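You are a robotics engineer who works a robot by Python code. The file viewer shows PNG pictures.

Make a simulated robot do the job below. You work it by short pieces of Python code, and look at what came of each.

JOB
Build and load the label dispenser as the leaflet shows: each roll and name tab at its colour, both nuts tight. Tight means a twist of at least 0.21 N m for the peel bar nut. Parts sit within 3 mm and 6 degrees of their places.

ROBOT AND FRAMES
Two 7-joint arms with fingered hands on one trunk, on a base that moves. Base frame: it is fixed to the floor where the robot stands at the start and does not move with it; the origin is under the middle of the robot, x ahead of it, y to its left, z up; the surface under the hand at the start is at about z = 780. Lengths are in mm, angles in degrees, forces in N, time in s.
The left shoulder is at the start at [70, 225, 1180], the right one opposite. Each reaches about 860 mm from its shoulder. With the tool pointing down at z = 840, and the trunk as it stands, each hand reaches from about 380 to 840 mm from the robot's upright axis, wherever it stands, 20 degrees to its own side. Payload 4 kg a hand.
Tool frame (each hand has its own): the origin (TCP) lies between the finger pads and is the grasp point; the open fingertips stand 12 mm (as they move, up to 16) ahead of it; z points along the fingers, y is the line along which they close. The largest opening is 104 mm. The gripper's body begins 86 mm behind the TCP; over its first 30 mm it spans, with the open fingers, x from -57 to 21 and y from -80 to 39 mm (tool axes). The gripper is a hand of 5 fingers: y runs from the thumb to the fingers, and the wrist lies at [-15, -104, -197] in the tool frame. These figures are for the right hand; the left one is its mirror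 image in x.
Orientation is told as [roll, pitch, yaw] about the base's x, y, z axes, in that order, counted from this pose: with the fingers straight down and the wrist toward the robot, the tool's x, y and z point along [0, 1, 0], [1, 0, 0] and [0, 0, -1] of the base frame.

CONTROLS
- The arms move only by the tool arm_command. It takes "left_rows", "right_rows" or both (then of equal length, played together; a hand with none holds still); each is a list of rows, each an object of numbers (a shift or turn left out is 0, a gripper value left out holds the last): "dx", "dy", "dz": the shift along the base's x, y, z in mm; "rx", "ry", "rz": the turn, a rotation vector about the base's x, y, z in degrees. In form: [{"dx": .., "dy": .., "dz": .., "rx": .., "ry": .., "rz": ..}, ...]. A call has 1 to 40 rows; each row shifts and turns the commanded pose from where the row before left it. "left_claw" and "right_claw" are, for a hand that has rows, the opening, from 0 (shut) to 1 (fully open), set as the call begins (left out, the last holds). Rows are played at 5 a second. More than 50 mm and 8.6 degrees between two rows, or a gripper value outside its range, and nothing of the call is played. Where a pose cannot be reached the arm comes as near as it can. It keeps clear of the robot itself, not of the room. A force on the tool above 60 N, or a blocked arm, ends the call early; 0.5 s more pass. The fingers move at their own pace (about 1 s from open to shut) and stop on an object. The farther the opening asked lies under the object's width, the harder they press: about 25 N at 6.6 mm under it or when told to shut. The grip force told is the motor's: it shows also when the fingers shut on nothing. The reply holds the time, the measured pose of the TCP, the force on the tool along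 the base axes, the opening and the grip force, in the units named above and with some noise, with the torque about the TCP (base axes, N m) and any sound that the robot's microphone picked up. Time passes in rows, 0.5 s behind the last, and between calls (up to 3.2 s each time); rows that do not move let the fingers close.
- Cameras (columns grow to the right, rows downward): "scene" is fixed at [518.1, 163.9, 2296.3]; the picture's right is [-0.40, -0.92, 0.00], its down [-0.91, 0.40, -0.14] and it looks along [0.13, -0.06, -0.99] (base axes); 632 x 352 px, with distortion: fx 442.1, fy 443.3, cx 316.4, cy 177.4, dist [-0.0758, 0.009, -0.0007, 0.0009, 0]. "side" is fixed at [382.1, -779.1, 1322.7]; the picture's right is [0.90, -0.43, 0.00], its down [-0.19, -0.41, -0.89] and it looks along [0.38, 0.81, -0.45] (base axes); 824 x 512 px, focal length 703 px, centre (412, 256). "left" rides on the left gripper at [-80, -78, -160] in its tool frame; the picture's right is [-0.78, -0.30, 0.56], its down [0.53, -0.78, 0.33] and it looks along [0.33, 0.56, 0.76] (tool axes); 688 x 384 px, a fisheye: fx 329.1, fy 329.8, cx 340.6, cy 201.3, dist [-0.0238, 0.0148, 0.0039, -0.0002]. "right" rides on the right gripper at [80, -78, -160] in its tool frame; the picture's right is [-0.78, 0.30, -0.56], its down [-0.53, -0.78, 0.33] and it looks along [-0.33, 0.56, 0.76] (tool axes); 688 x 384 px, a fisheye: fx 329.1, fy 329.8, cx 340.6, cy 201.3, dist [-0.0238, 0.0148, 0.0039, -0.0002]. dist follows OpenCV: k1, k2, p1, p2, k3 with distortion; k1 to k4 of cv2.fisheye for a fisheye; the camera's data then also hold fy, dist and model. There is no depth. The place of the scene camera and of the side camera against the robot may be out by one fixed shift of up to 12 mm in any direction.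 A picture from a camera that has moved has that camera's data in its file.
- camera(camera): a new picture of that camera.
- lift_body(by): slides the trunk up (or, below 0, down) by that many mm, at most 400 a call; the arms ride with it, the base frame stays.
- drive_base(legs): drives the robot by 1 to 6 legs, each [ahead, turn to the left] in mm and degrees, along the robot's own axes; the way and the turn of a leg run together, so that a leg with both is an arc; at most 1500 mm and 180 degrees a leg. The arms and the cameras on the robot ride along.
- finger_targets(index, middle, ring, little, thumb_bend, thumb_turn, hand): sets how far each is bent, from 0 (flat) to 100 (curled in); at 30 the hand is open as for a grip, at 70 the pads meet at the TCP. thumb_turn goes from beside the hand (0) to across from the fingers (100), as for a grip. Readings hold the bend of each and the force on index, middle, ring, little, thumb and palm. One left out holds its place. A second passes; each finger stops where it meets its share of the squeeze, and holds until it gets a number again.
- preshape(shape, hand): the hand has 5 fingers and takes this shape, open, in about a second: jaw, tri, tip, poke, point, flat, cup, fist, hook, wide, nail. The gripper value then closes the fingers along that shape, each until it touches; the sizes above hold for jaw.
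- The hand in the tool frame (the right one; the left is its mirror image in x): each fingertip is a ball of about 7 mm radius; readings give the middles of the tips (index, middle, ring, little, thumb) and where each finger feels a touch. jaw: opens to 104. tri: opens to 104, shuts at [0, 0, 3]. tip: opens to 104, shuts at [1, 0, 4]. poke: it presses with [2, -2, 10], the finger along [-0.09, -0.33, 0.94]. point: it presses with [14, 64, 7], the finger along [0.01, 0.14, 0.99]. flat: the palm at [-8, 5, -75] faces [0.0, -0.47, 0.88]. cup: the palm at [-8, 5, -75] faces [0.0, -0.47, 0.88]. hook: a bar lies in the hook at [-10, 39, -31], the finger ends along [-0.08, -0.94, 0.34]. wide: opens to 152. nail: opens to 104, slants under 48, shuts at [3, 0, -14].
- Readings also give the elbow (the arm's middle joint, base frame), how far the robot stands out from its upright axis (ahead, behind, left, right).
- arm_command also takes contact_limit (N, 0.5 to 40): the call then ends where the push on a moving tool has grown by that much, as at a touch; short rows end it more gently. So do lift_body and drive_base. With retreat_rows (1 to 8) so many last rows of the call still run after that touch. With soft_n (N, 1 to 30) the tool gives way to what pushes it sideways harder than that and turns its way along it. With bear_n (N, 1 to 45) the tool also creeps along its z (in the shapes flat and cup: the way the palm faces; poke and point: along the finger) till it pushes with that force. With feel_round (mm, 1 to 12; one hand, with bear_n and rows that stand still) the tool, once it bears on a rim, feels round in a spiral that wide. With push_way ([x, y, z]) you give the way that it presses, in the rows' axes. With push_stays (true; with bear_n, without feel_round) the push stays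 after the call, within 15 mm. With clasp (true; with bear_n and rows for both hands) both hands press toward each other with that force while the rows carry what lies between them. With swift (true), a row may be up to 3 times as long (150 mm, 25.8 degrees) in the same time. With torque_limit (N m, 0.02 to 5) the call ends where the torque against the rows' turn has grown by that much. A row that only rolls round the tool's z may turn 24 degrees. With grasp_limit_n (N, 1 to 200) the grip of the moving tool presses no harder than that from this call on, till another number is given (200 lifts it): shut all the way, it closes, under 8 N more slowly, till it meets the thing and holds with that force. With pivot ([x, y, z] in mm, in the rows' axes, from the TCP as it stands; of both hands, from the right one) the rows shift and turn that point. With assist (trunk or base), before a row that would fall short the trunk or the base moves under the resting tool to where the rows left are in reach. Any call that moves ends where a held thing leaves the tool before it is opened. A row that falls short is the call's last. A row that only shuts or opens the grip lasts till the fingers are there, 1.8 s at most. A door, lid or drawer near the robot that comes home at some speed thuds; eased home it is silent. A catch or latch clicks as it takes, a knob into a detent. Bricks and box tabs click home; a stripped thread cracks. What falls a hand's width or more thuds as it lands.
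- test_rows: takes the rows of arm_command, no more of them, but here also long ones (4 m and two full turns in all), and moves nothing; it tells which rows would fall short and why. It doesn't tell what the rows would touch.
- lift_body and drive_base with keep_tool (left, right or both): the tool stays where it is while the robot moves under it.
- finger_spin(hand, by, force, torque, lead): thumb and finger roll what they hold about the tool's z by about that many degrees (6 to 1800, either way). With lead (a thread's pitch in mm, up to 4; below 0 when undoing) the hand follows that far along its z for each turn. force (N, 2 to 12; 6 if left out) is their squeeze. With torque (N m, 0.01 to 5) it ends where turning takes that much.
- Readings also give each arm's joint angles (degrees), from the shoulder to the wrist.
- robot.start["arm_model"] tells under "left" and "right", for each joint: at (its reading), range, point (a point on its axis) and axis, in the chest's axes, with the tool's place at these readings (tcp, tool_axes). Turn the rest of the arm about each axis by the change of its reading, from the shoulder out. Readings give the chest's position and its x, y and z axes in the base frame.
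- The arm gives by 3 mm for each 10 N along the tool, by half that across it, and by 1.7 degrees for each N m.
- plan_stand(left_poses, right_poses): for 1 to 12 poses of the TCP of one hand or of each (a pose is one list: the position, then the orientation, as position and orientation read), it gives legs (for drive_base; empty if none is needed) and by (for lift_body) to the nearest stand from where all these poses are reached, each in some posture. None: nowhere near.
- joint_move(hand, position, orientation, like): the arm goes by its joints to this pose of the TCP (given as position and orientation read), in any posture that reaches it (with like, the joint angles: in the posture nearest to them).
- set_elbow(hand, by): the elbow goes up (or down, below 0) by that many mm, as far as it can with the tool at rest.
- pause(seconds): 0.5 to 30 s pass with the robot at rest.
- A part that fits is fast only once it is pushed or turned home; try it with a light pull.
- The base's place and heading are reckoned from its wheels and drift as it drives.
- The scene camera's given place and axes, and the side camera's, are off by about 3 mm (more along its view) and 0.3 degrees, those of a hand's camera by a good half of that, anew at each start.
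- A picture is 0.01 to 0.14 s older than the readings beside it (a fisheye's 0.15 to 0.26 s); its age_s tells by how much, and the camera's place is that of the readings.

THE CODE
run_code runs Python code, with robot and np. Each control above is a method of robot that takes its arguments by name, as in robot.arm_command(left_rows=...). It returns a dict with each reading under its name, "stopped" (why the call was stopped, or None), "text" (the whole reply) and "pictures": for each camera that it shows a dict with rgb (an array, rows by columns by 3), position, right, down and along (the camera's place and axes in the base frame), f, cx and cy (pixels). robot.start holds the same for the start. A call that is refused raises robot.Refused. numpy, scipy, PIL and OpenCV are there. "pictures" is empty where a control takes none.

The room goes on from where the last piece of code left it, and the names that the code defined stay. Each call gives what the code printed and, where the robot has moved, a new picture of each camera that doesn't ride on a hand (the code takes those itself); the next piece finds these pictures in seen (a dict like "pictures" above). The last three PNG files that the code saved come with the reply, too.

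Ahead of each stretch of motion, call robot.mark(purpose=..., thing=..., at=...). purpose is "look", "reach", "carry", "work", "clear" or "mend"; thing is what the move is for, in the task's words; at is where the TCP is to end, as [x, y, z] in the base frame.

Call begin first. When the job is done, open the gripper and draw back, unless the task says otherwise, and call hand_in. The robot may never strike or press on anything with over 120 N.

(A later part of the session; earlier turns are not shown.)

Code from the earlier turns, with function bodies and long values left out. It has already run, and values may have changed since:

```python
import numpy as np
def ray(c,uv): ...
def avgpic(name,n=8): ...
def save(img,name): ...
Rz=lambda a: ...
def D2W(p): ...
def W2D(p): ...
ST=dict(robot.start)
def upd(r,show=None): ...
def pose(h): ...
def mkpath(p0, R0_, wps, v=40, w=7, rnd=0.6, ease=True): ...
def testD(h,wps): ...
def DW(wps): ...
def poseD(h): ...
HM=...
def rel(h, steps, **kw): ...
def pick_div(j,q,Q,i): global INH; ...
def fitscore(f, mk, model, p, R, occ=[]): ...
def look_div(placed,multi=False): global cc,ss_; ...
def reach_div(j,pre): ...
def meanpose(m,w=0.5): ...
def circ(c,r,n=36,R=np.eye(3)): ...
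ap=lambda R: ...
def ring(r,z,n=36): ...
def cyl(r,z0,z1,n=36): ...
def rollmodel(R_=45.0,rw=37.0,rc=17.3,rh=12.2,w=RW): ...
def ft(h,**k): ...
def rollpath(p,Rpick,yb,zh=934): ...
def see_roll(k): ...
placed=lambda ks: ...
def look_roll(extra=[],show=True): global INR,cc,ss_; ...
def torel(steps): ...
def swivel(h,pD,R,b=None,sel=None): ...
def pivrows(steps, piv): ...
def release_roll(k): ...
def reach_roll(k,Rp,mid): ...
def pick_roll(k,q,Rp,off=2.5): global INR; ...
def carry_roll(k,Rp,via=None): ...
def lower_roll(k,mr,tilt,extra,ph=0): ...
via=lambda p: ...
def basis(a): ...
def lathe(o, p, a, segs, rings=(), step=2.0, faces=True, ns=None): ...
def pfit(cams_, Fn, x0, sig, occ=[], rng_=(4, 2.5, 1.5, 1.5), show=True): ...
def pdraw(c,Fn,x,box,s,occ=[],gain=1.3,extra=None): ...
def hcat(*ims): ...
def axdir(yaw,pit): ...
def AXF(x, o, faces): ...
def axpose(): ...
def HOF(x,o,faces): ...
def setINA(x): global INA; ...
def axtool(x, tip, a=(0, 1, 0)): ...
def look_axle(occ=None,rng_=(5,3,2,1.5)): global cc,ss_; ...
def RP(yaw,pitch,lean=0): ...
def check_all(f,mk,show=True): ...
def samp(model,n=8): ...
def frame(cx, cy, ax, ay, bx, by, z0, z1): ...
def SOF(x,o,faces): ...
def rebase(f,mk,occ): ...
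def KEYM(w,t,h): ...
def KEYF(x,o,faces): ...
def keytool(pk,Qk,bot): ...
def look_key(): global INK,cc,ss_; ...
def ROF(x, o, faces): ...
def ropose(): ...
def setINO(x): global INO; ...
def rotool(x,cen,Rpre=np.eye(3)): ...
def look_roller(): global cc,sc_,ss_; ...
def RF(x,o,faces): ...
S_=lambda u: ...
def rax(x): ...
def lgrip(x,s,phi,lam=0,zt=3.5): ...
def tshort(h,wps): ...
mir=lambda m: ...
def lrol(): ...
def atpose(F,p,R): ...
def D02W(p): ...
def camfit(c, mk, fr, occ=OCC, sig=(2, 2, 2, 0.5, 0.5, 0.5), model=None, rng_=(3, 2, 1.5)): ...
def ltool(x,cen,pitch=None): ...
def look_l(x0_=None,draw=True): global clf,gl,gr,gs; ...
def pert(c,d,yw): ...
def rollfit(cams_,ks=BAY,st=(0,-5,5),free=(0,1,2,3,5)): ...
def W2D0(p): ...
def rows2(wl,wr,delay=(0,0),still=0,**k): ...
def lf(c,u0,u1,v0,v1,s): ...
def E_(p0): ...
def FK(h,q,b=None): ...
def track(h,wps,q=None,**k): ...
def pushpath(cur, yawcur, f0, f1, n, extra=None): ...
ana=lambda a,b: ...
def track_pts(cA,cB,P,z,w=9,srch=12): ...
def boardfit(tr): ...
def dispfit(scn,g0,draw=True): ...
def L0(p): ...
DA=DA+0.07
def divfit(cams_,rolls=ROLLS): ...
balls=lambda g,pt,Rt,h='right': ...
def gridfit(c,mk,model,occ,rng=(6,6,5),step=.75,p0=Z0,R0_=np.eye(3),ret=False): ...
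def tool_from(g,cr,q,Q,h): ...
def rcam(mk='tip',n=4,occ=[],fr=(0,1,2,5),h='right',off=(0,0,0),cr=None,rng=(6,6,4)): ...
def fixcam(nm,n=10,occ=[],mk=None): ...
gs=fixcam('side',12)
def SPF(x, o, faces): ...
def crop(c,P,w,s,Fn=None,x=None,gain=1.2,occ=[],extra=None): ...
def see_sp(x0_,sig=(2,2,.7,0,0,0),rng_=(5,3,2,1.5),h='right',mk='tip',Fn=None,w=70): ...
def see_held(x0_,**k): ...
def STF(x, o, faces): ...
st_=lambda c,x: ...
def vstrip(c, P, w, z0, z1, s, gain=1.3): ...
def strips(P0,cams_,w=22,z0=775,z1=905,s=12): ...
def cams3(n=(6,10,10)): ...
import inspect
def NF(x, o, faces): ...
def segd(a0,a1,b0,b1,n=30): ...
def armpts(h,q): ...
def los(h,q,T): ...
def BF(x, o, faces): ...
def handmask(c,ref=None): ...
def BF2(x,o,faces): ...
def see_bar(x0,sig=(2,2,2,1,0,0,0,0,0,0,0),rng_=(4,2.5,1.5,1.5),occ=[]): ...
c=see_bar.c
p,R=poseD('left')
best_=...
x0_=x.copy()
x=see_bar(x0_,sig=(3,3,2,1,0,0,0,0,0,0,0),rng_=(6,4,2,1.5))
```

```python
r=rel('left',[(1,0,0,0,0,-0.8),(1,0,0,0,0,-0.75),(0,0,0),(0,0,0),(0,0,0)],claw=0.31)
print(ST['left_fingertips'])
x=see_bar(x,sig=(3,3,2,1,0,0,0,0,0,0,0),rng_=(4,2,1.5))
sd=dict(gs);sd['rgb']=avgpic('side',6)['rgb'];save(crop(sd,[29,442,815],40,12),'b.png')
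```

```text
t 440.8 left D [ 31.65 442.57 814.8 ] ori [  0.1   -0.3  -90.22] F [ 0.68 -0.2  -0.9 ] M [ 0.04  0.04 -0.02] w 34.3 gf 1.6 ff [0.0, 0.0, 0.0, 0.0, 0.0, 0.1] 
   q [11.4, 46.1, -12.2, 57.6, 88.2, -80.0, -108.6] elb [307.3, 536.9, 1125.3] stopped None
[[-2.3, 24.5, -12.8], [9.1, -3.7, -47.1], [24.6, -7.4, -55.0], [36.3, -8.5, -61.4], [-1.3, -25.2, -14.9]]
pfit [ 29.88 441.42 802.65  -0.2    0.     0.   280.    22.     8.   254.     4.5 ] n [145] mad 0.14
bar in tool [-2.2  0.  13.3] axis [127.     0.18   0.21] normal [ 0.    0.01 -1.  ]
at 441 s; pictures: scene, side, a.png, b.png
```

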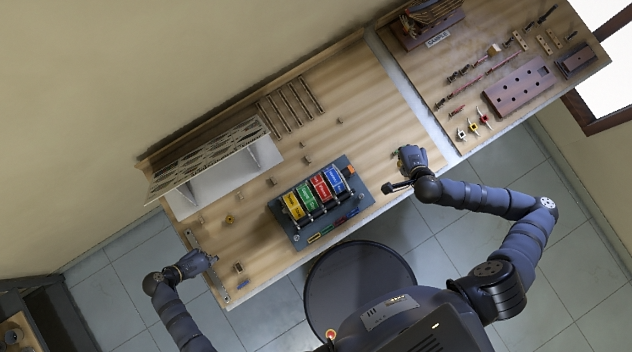

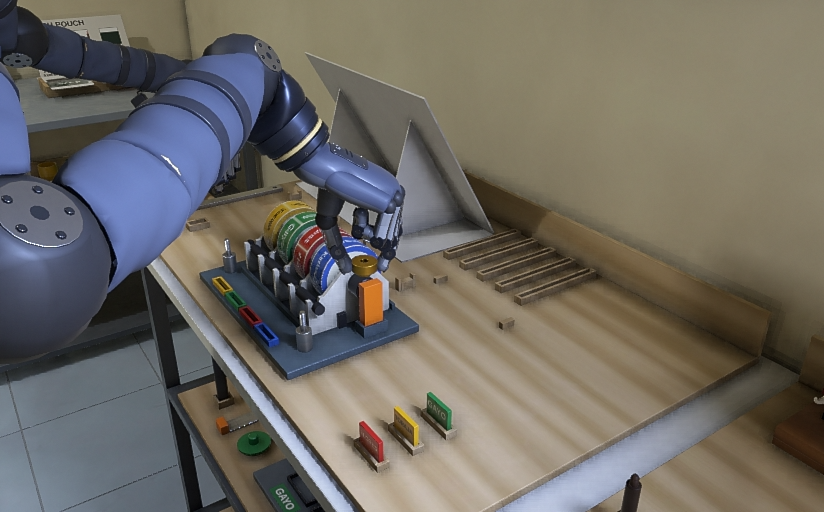

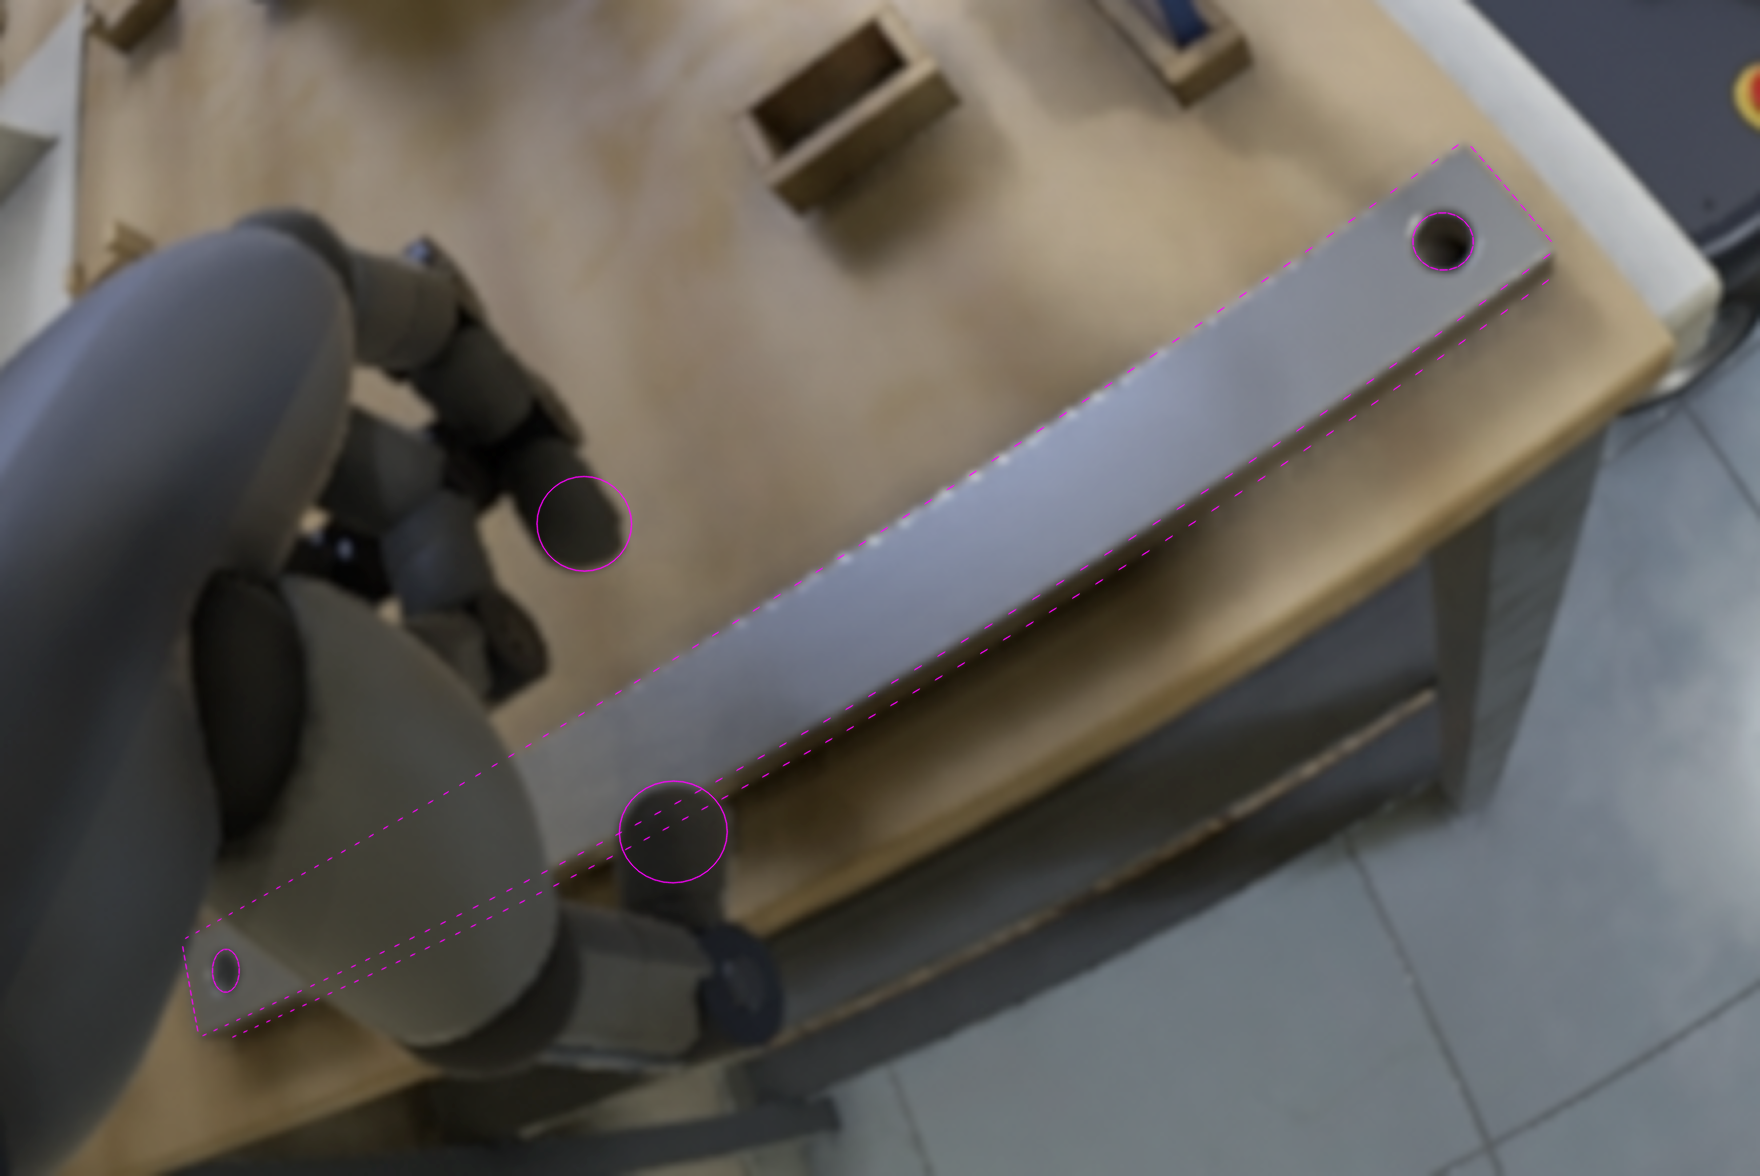

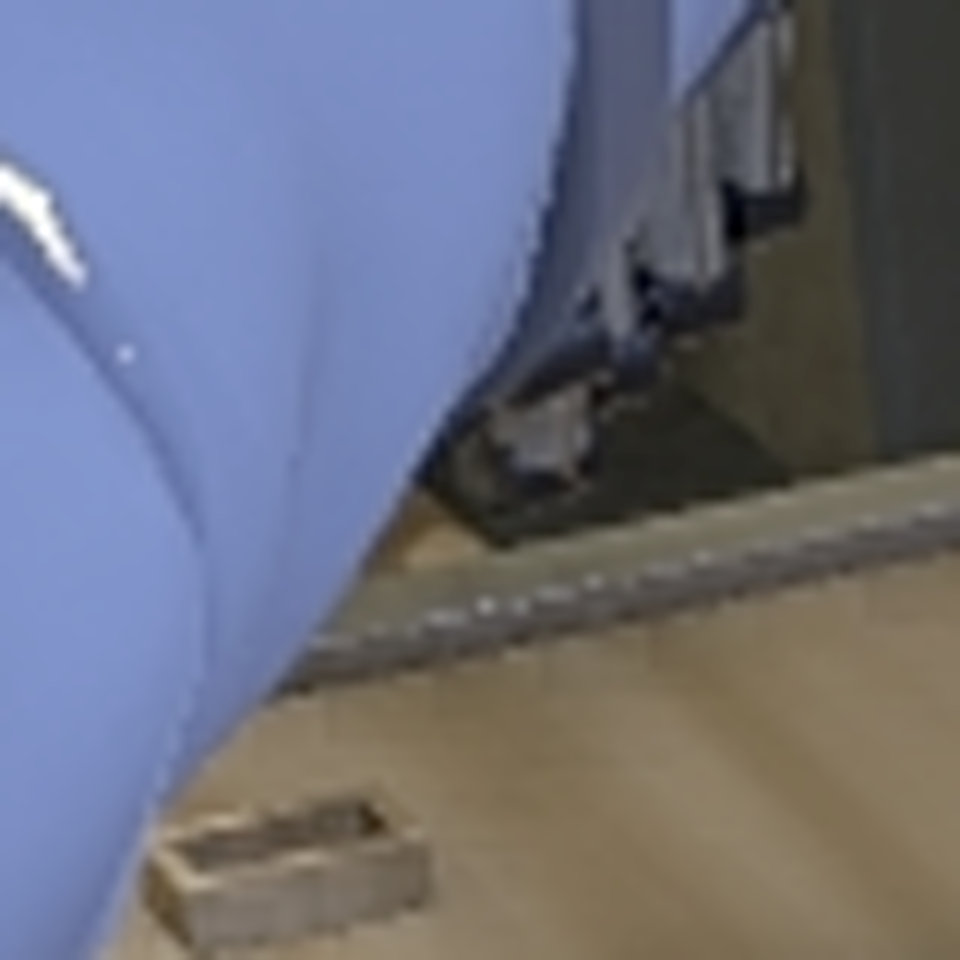

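```python
r=rel('left',[(0,0,-10),(0,0,-10),(0,0,-2)],show=False)
r=rel('left',[(0,0,0)]*4,bear_n=3)
print(ST.get('left_touch'),ST['left_fingertips'])
x=see_bar(x,sig=(3,3,2,1,0,0,0,0,0,0,0),rng_=(4,2,1.5))
```

```text
t 443.0 left D [ 30.72 440.98 790.5 ] ori [  0.1   -0.2  -90.22] F [-0.34 -0.25 -1.1 ] M [-0.01 -0.01 -0.01] w 32.2 gf 0.0 ff [0.1, 0.0, 0.0, 0.0, 0.0, 0.1] 
   q [13.6, 43.5, -13.4, 51.4, 86.9, -78.8, -112.6] elb [316.9, 526.4, 1115.9] stopped None
[None, [4.3, 13.3, 11.5], None, None, [3.9, -8.2, 8.1]] [[-1.9, 23.7, -14.5], [9.5, -3.9, -47.4], [24.6, -7.4, -55.0], [36.3, -8.5, -61.4], [-1.8, -24.2, -15.1]]
pfit [ 30.21 441.24 800.69  -0.33   0.     0.   280.    22.     8.   254.     4.5 ] n [106] mad 0.19
bar in tool [ -1.3  -0.6 -11.2] axis [127.     0.31   0.09] normal [ 0.  0. -1.]
at 443 s; pictures: scene, side, a.png
```

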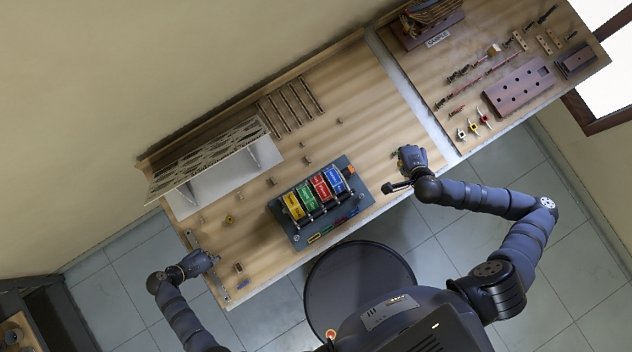

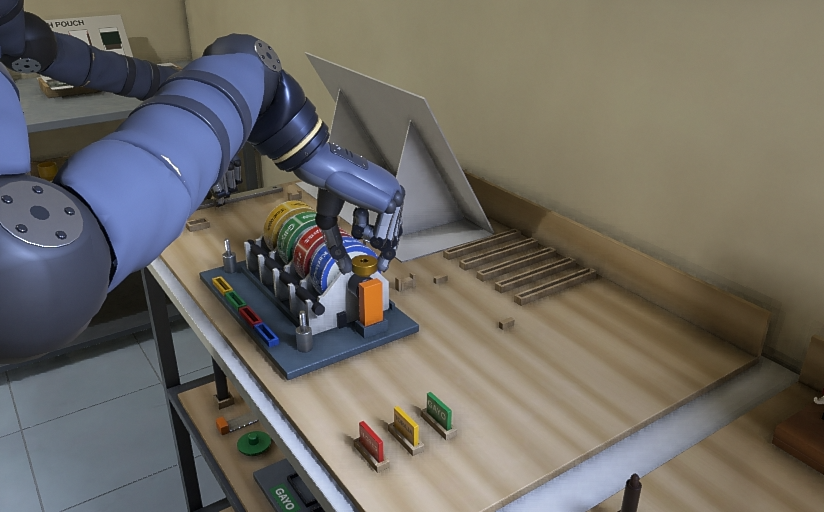

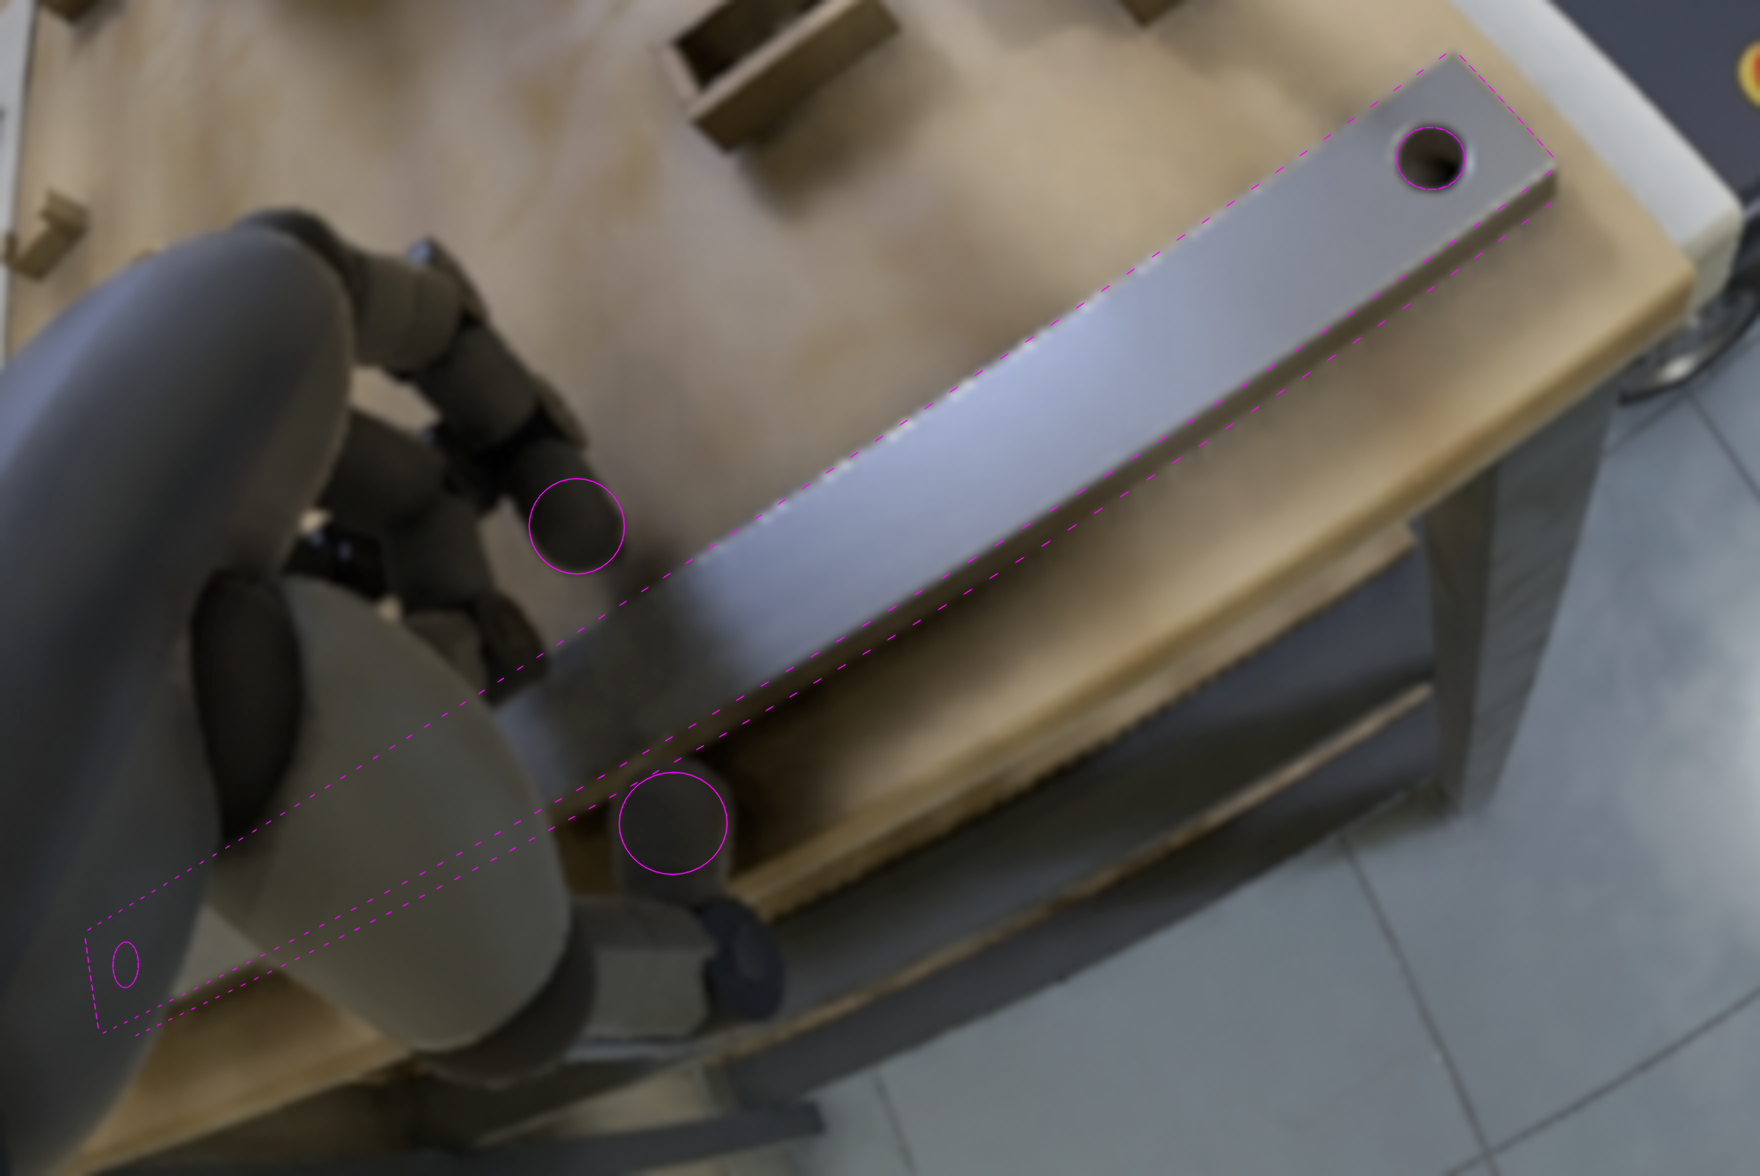

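```python
r=rel('left',[(0,0,-1.5),(0,0,-1)]+[(0,0,0)]*5,bear_n=3)
print(r.get('left_touch'),ST['left_fingertips'],r.get('left_mean force'))
x=see_bar(x,sig=(3,3,2,1,0,0,0,0,0,0,0),rng_=(4,2,1.5))
```

```text
t 444.5 left D [ 31.27 440.6  785.6 ] ori [  0.1   -0.3  -90.22] F [-0.75 -1.    3.3 ] M [-0.07  0.04  0.02] w 33.0 gf 0.1 ff [3.1, 0.1, 0.0, 0.0, 0.0, 0.1] 
   q [14.3, 42.9, -13.6, 49.7, 86.7, -78.7, -113.8] elb [319.3, 524.6, 1115.7] stopped None
[[-6.1, 18.4, -7.2], None, None, None, None] [[-1.9, 23.3, -13.9], [9.5, -3.9, -47.4], [24.6, -7.4, -55.0], [36.3, -8.5, -61.4], [-1.2, -25.6, -15.8]] [-0.22, 0.01, 2.67]
pfit [ 28.76 440.81 800.9   -0.31   0.     0.   280.    22.     8.   254.     4.5 ] n [103] mad 0.17
bar in tool [ -1.7  -0.7 -16.3] axis [127.     0.29   0.23] normal [ 0.    0.01 -1.  ]
at 445 s; pictures: scene, side, a.png
```

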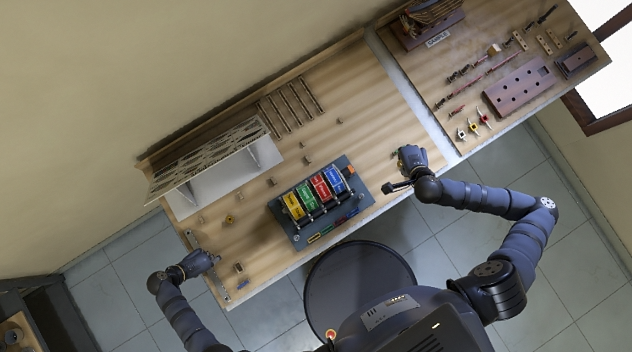

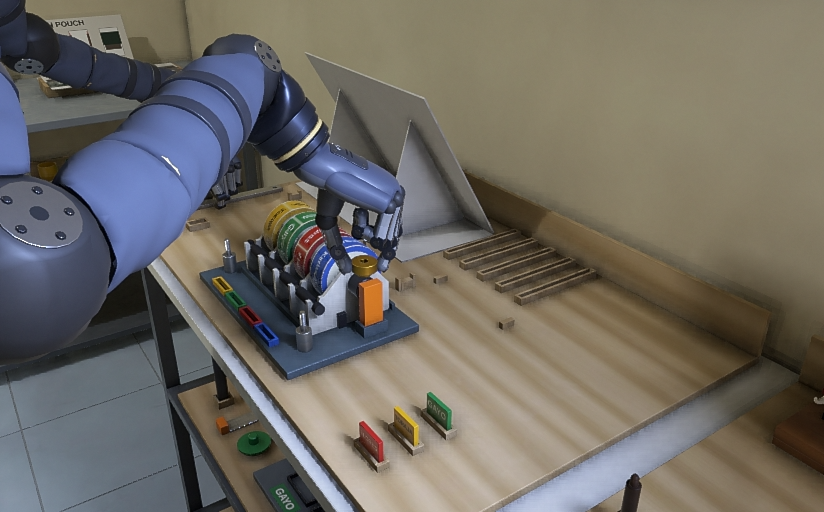

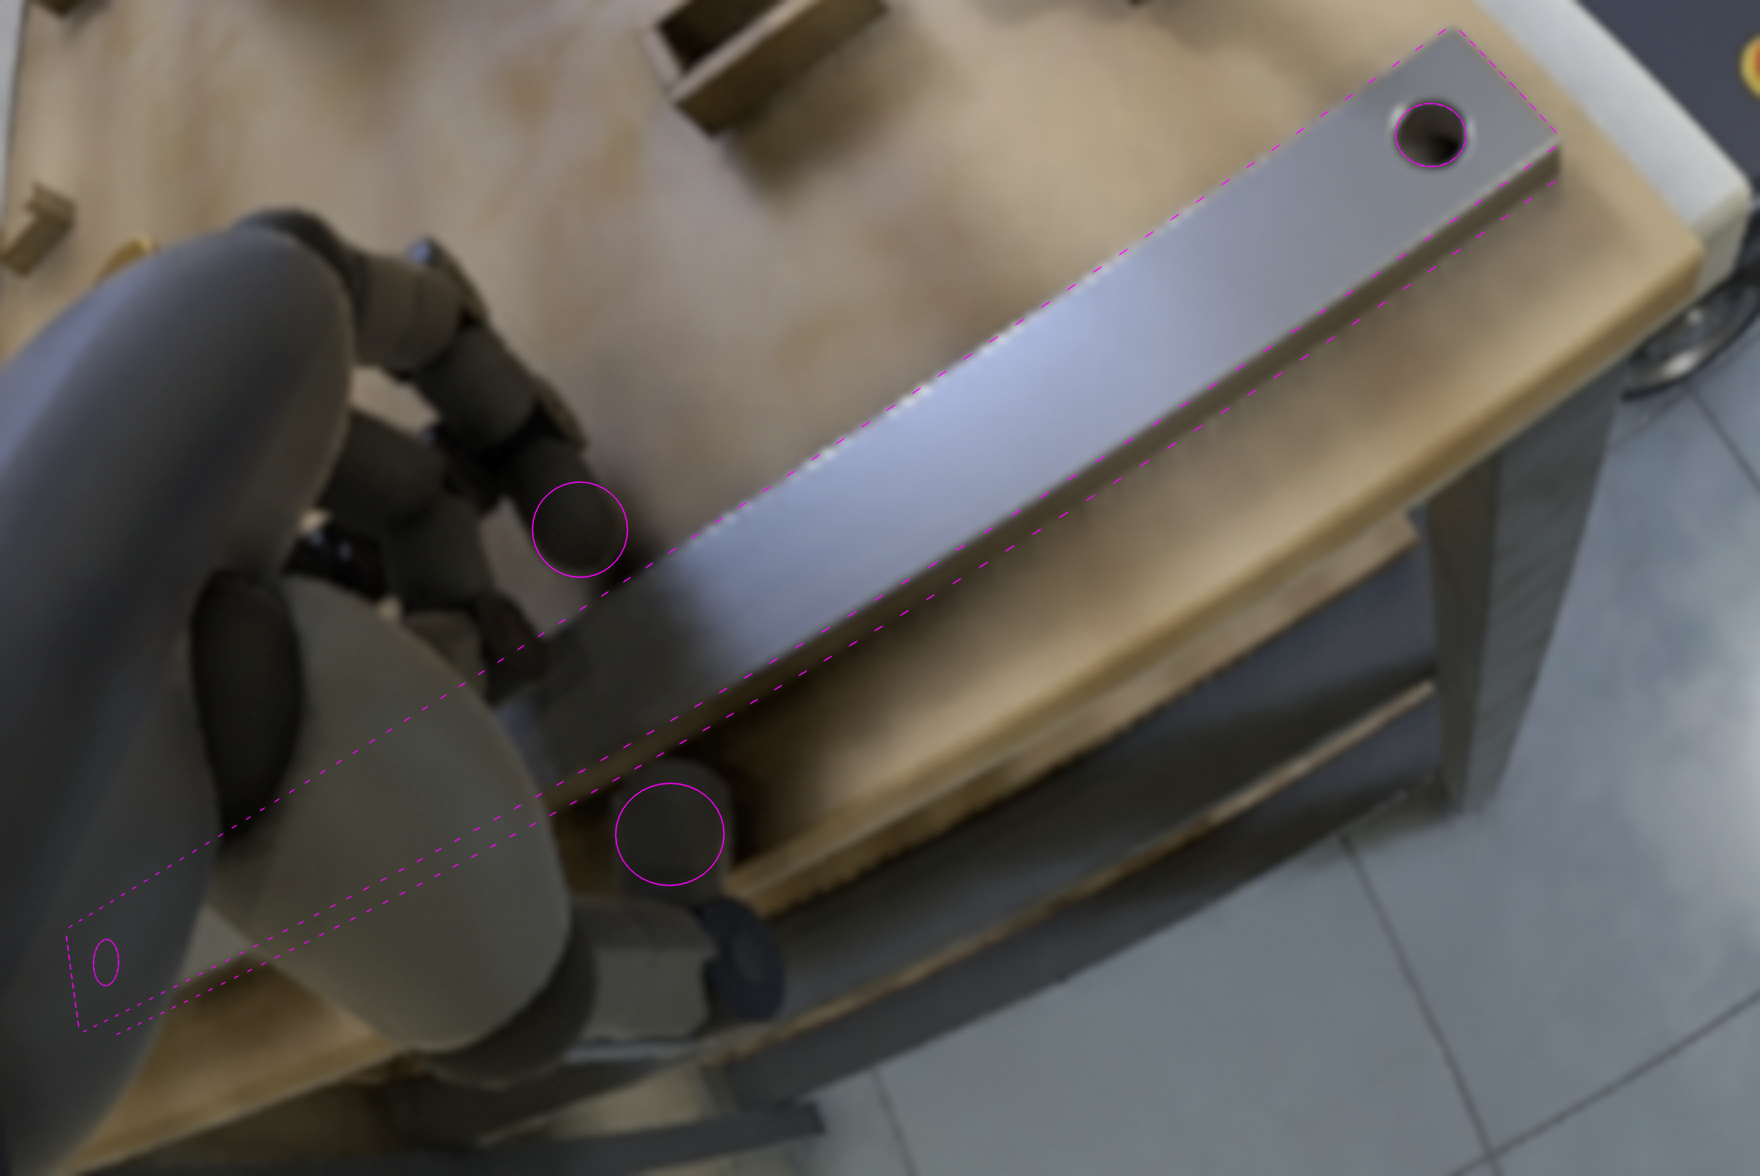

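```python
r=rel('left',[(0,0,0)]*5,claw=0,grasp_limit_n=9,bear_n=3)
print(r.get('left_touch'),ST['left_fingertips'],r.get('left_mean force'))
x=see_bar(x,sig=(3,3,2,1,4,1,0,0,0,0,0),rng_=(4,2,1.5))
```

```text
t 446.4 left D [ 31.01 440.94 785.8 ] ori [  0.1   -0.3  -90.22] F [-0.21  1.34  3.2 ] M [-0.02  0.02 -0.02] w 17.2 gf 8.9 ff [11.1, 0.1, 0.1, 0.0, 10.0, 0.0] 
   q [14.3, 42.9, -13.6, 49.7, 86.7, -78.7, -113.8] elb [319.3, 524.6, 1115.7] stopped None
[[-1.0, 10.6, -9.9], None, None, None, [-1.1, -12.8, -11.7]] [[-3.4, 15.7, -14.1], [9.1, -3.7, -55.0], [24.8, -7.2, -63.4], [35.7, -7.9, -68.5], [-1.3, -17.1, -15.3]] [-0.11, -0.37, 3.5]
pfit [ 28.91 441.52 800.91  -0.47   0.41  -0.   280.    22.     8.   254.     4.5 ] n [99] mad 0.17
bar in tool [ -1.3  -1.1 -16.1] axis [127.     0.6    0.19] normal [ 0.    0.01 -1.  ]
at 446 s; pictures: scene, side, a.png
```

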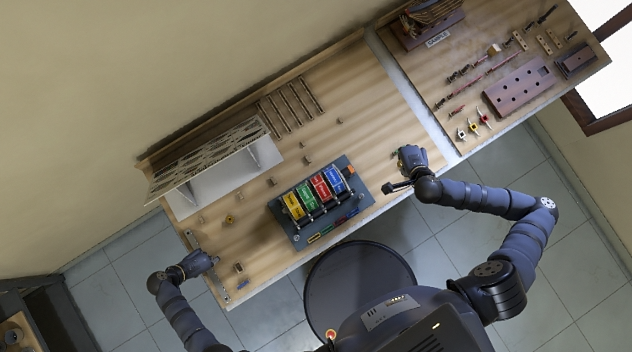

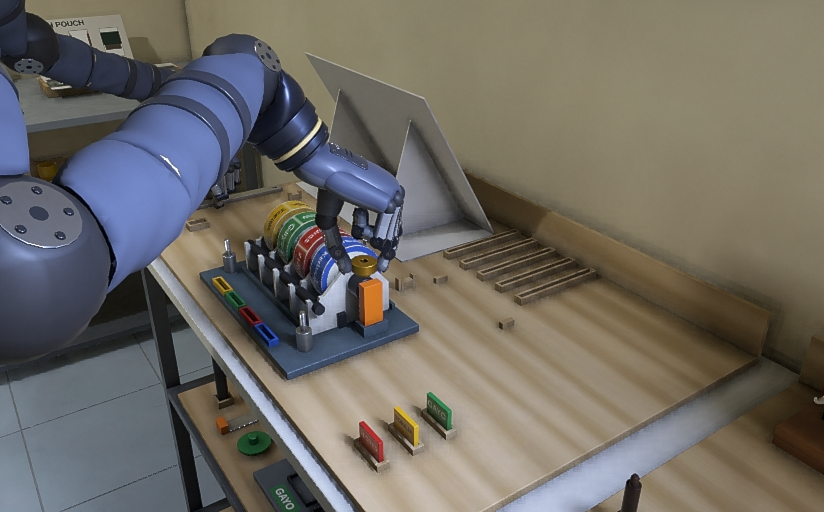

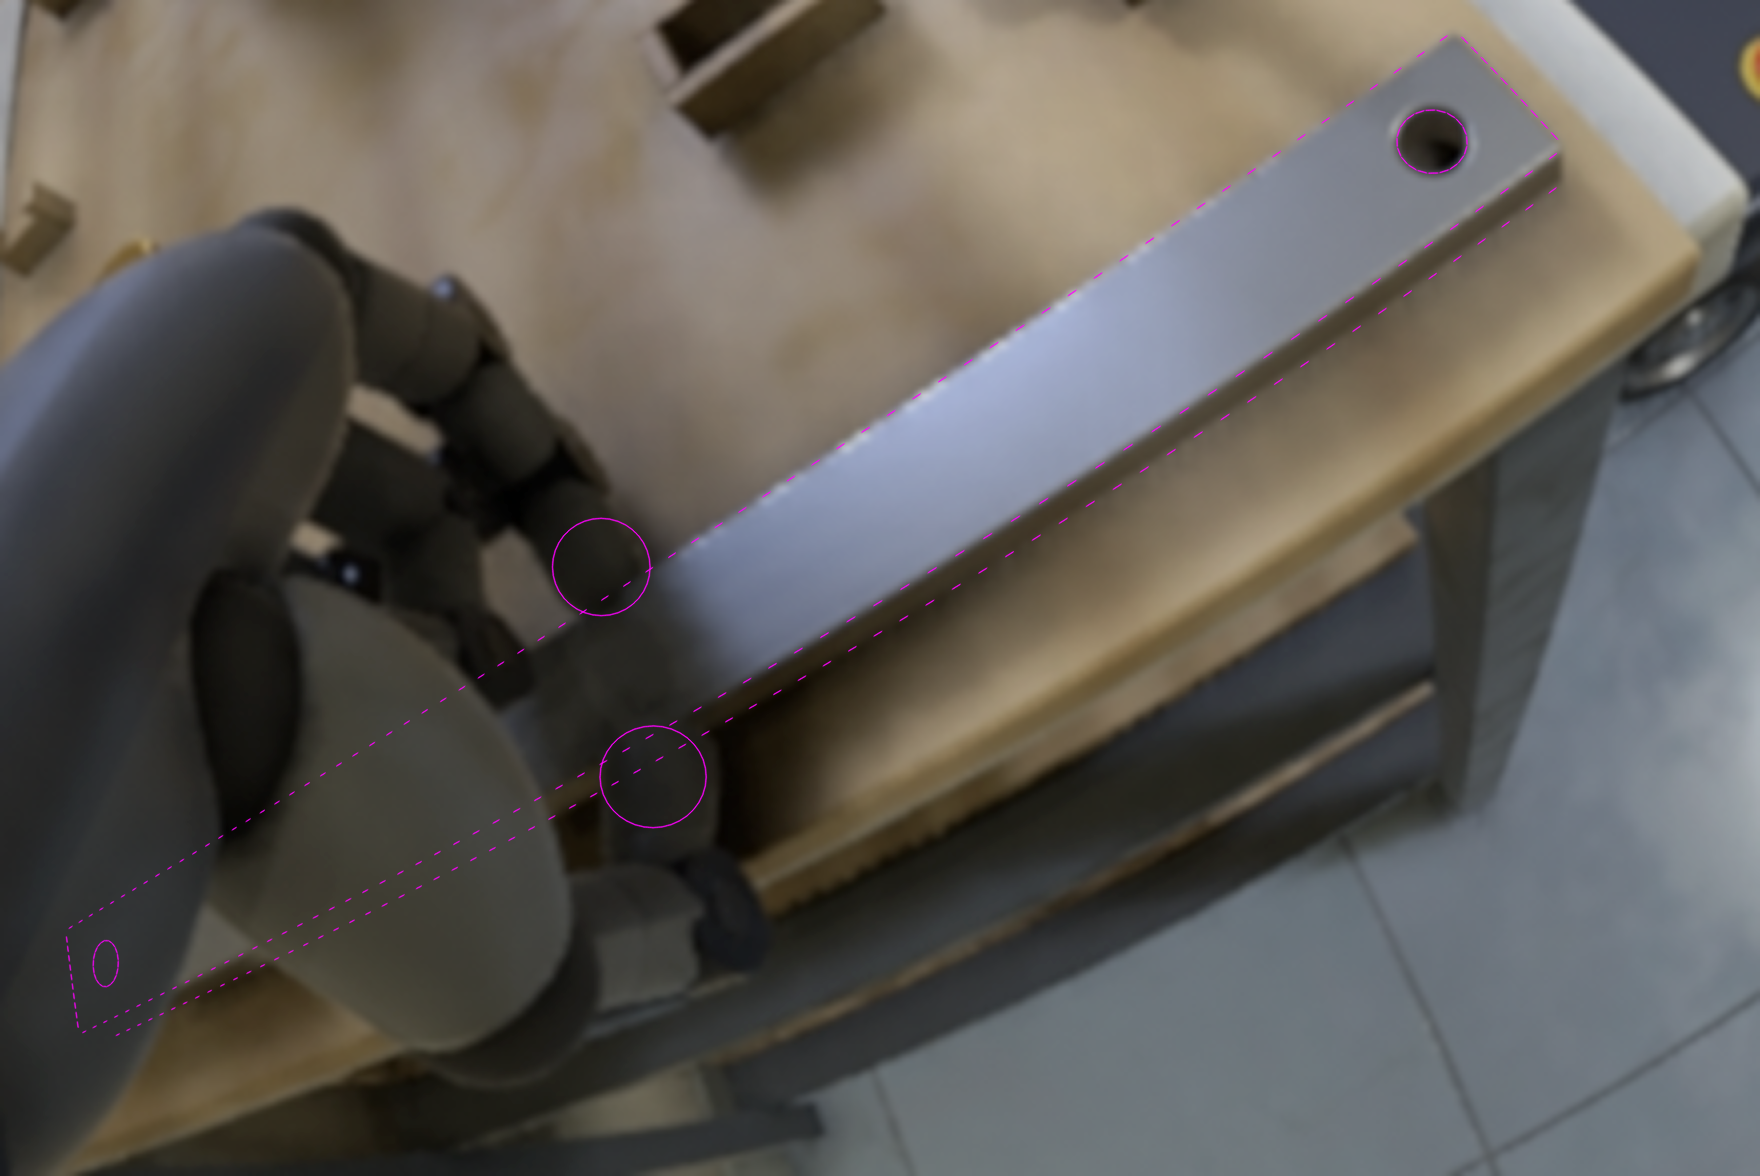

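```python
robot.mark(purpose="carry",thing="peel bar onto both studs",at=[float(a) for a in D2W([-55,8.6,845])])
r=rel('left',[(0,0,5),(0,0,8),(0,0,8),(0,0,5),(0,0,0),(0,0,0),(0,0,0)])
print(r.get('left_touch'),ST['left_fingertips'],r.get('left_mean force'))
x0_=x.copy();x0_[2]+=25
x=see_bar(x0_,sig=(3,3,2,1,4,1,0,0,0,0,0),rng_=(5,3,2,1.5))
```

```text
t 447.9 left D [ 30.5  440.91 808.9 ] ori [  0.1   -0.2  -90.22] F [ 0.59 -0.79 -0.8 ] M [-0.02  0.    0.02] w 16.6 gf 9.2 ff [8.3, 0.1, 0.1, 0.0, 8.2, 0.0] 
   q [11.6, 45.5, -12.1, 56.8, 87.7, -79.8, -109.1] elb [310.1, 538.2, 1121.6] stopped None
[[0.2, 10.2, -11.0], None, None, None, [-0.7, -11.2, -12.0]] [[-3.6, 15.0, -13.0], [9.2, -2.5, -59.0], [25.2, -5.2, -65.2], [36.7, -6.5, -71.4], [-2.0, -16.1, -15.4]] [0.02, 0.37, -1.23]
pfit [ 29.16 441.78 824.2   -0.1    1.28  -1.13 280.    22.     8.   254.     4.5 ] n [100] mad 0.17
bar in tool [ -1.6  -0.2 -14.6] axis [126.98  -0.19  -2.36] normal [-0.02  0.03 -1.  ]
at 448 s; pictures: scene, side, a.png
```

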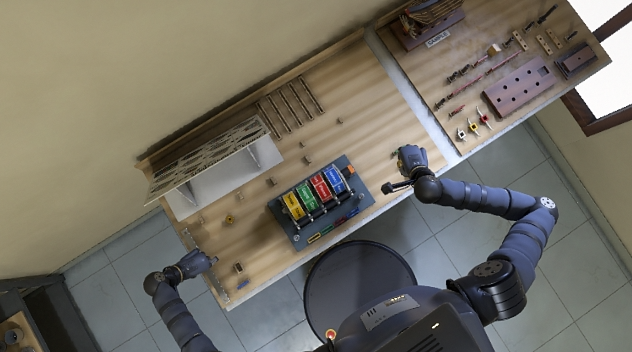

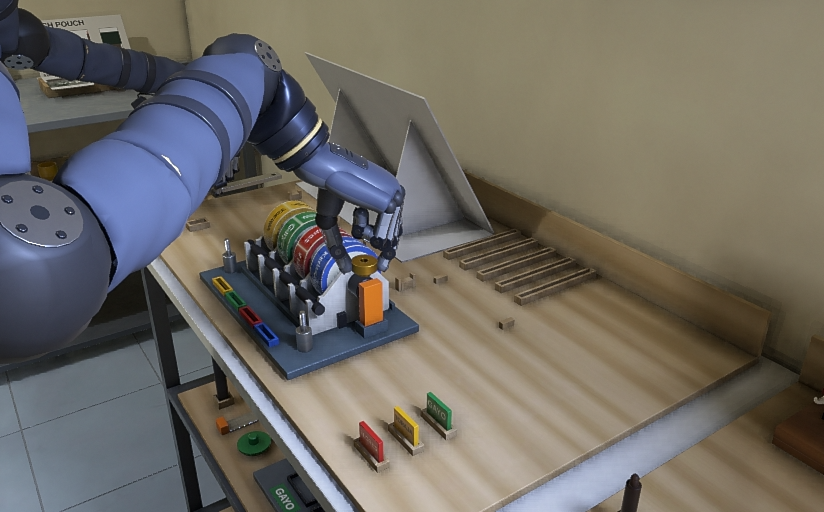

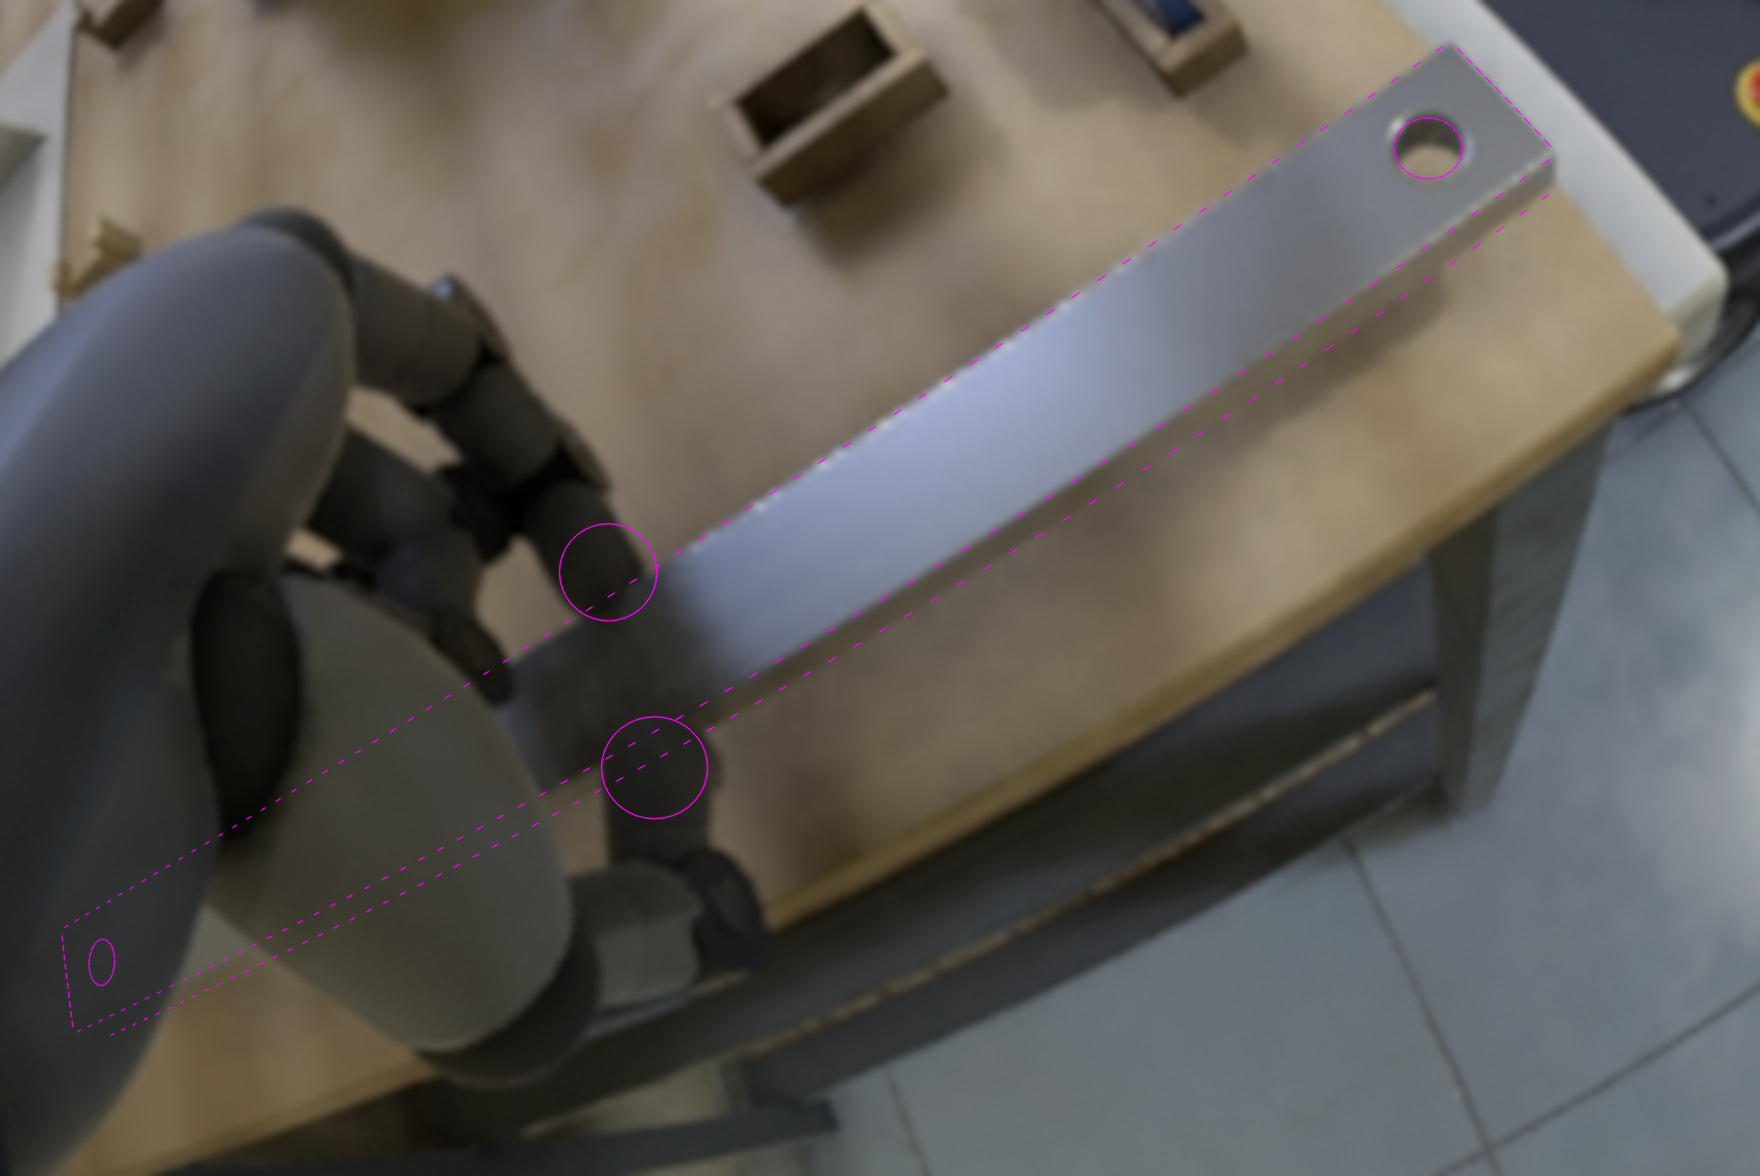

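```python
c=see_bar.c;p,R=poseD('left');o=W2D(c['position'])
def bp(u,xt):
    d=Rz(-DA)@np.array(ray(c,u)).ravel();dt=R.T@d;ot=R.T@(o-p);s=(xt-ot[0])/dt[0];return (ot+s*dt).round(1)
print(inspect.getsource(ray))
for nm,u,xt in(('tip',(608,572),-3.6),('dip',(560,490),-5),('pip',(460,365),-8),('mcp',(300,260),-12)): print(nm,bp(np.array(u)/4+[180,90],xt))
wp=[([28,438,850],RP(-90,0),15),([5,400,872],RP(-60,0)),([-45,320,875],RP(-8,0)),([-57,250,875],RP(0,0)),([-57,9,875],RP(0,0))]
np.set_printoptions(suppress=True,precision=1)
print(track('left',wp,v=30,w=5)[::3].round(0));testD('left',wp)
for q_,Q_ in mkpath(*pose('left'),DW(wp),v=30,w=5)[::2]:
    a=W2D(q_+Q_@[-141,0,-7]);b=W2D(q_+Q_@[139,0,-7]);print(a.round(0),b.round(0))
np.set_printoptions(suppress=True,precision=2)
```

```text
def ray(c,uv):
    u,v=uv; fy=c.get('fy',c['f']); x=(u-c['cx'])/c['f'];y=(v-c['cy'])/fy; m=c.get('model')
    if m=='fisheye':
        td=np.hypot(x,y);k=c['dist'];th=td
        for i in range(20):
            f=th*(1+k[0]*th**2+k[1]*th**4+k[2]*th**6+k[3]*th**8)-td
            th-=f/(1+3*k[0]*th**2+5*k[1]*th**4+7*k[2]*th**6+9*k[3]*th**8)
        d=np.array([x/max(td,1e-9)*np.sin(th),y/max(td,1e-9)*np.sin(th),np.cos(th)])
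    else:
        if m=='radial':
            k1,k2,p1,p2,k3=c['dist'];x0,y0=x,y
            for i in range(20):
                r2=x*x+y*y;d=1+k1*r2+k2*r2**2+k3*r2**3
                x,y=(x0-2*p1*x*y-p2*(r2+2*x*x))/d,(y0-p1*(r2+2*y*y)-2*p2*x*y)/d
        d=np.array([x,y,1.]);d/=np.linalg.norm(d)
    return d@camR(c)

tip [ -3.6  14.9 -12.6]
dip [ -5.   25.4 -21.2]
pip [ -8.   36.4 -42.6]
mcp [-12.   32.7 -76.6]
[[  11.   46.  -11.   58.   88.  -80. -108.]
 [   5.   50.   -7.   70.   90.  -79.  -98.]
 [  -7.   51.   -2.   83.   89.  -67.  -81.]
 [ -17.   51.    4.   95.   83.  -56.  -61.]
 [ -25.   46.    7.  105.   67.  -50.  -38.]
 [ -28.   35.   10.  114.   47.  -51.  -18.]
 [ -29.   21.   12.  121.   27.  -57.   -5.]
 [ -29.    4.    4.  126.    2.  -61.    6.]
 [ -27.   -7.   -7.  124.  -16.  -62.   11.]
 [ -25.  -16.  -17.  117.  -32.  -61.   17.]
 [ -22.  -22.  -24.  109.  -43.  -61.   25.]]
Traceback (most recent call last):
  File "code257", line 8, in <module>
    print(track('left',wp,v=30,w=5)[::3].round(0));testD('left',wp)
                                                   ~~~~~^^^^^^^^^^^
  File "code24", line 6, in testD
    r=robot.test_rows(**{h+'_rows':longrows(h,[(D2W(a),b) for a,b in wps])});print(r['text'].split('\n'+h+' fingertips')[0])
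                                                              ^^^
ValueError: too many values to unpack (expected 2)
at 448 s; pictures: none, as the robot has not moved
```

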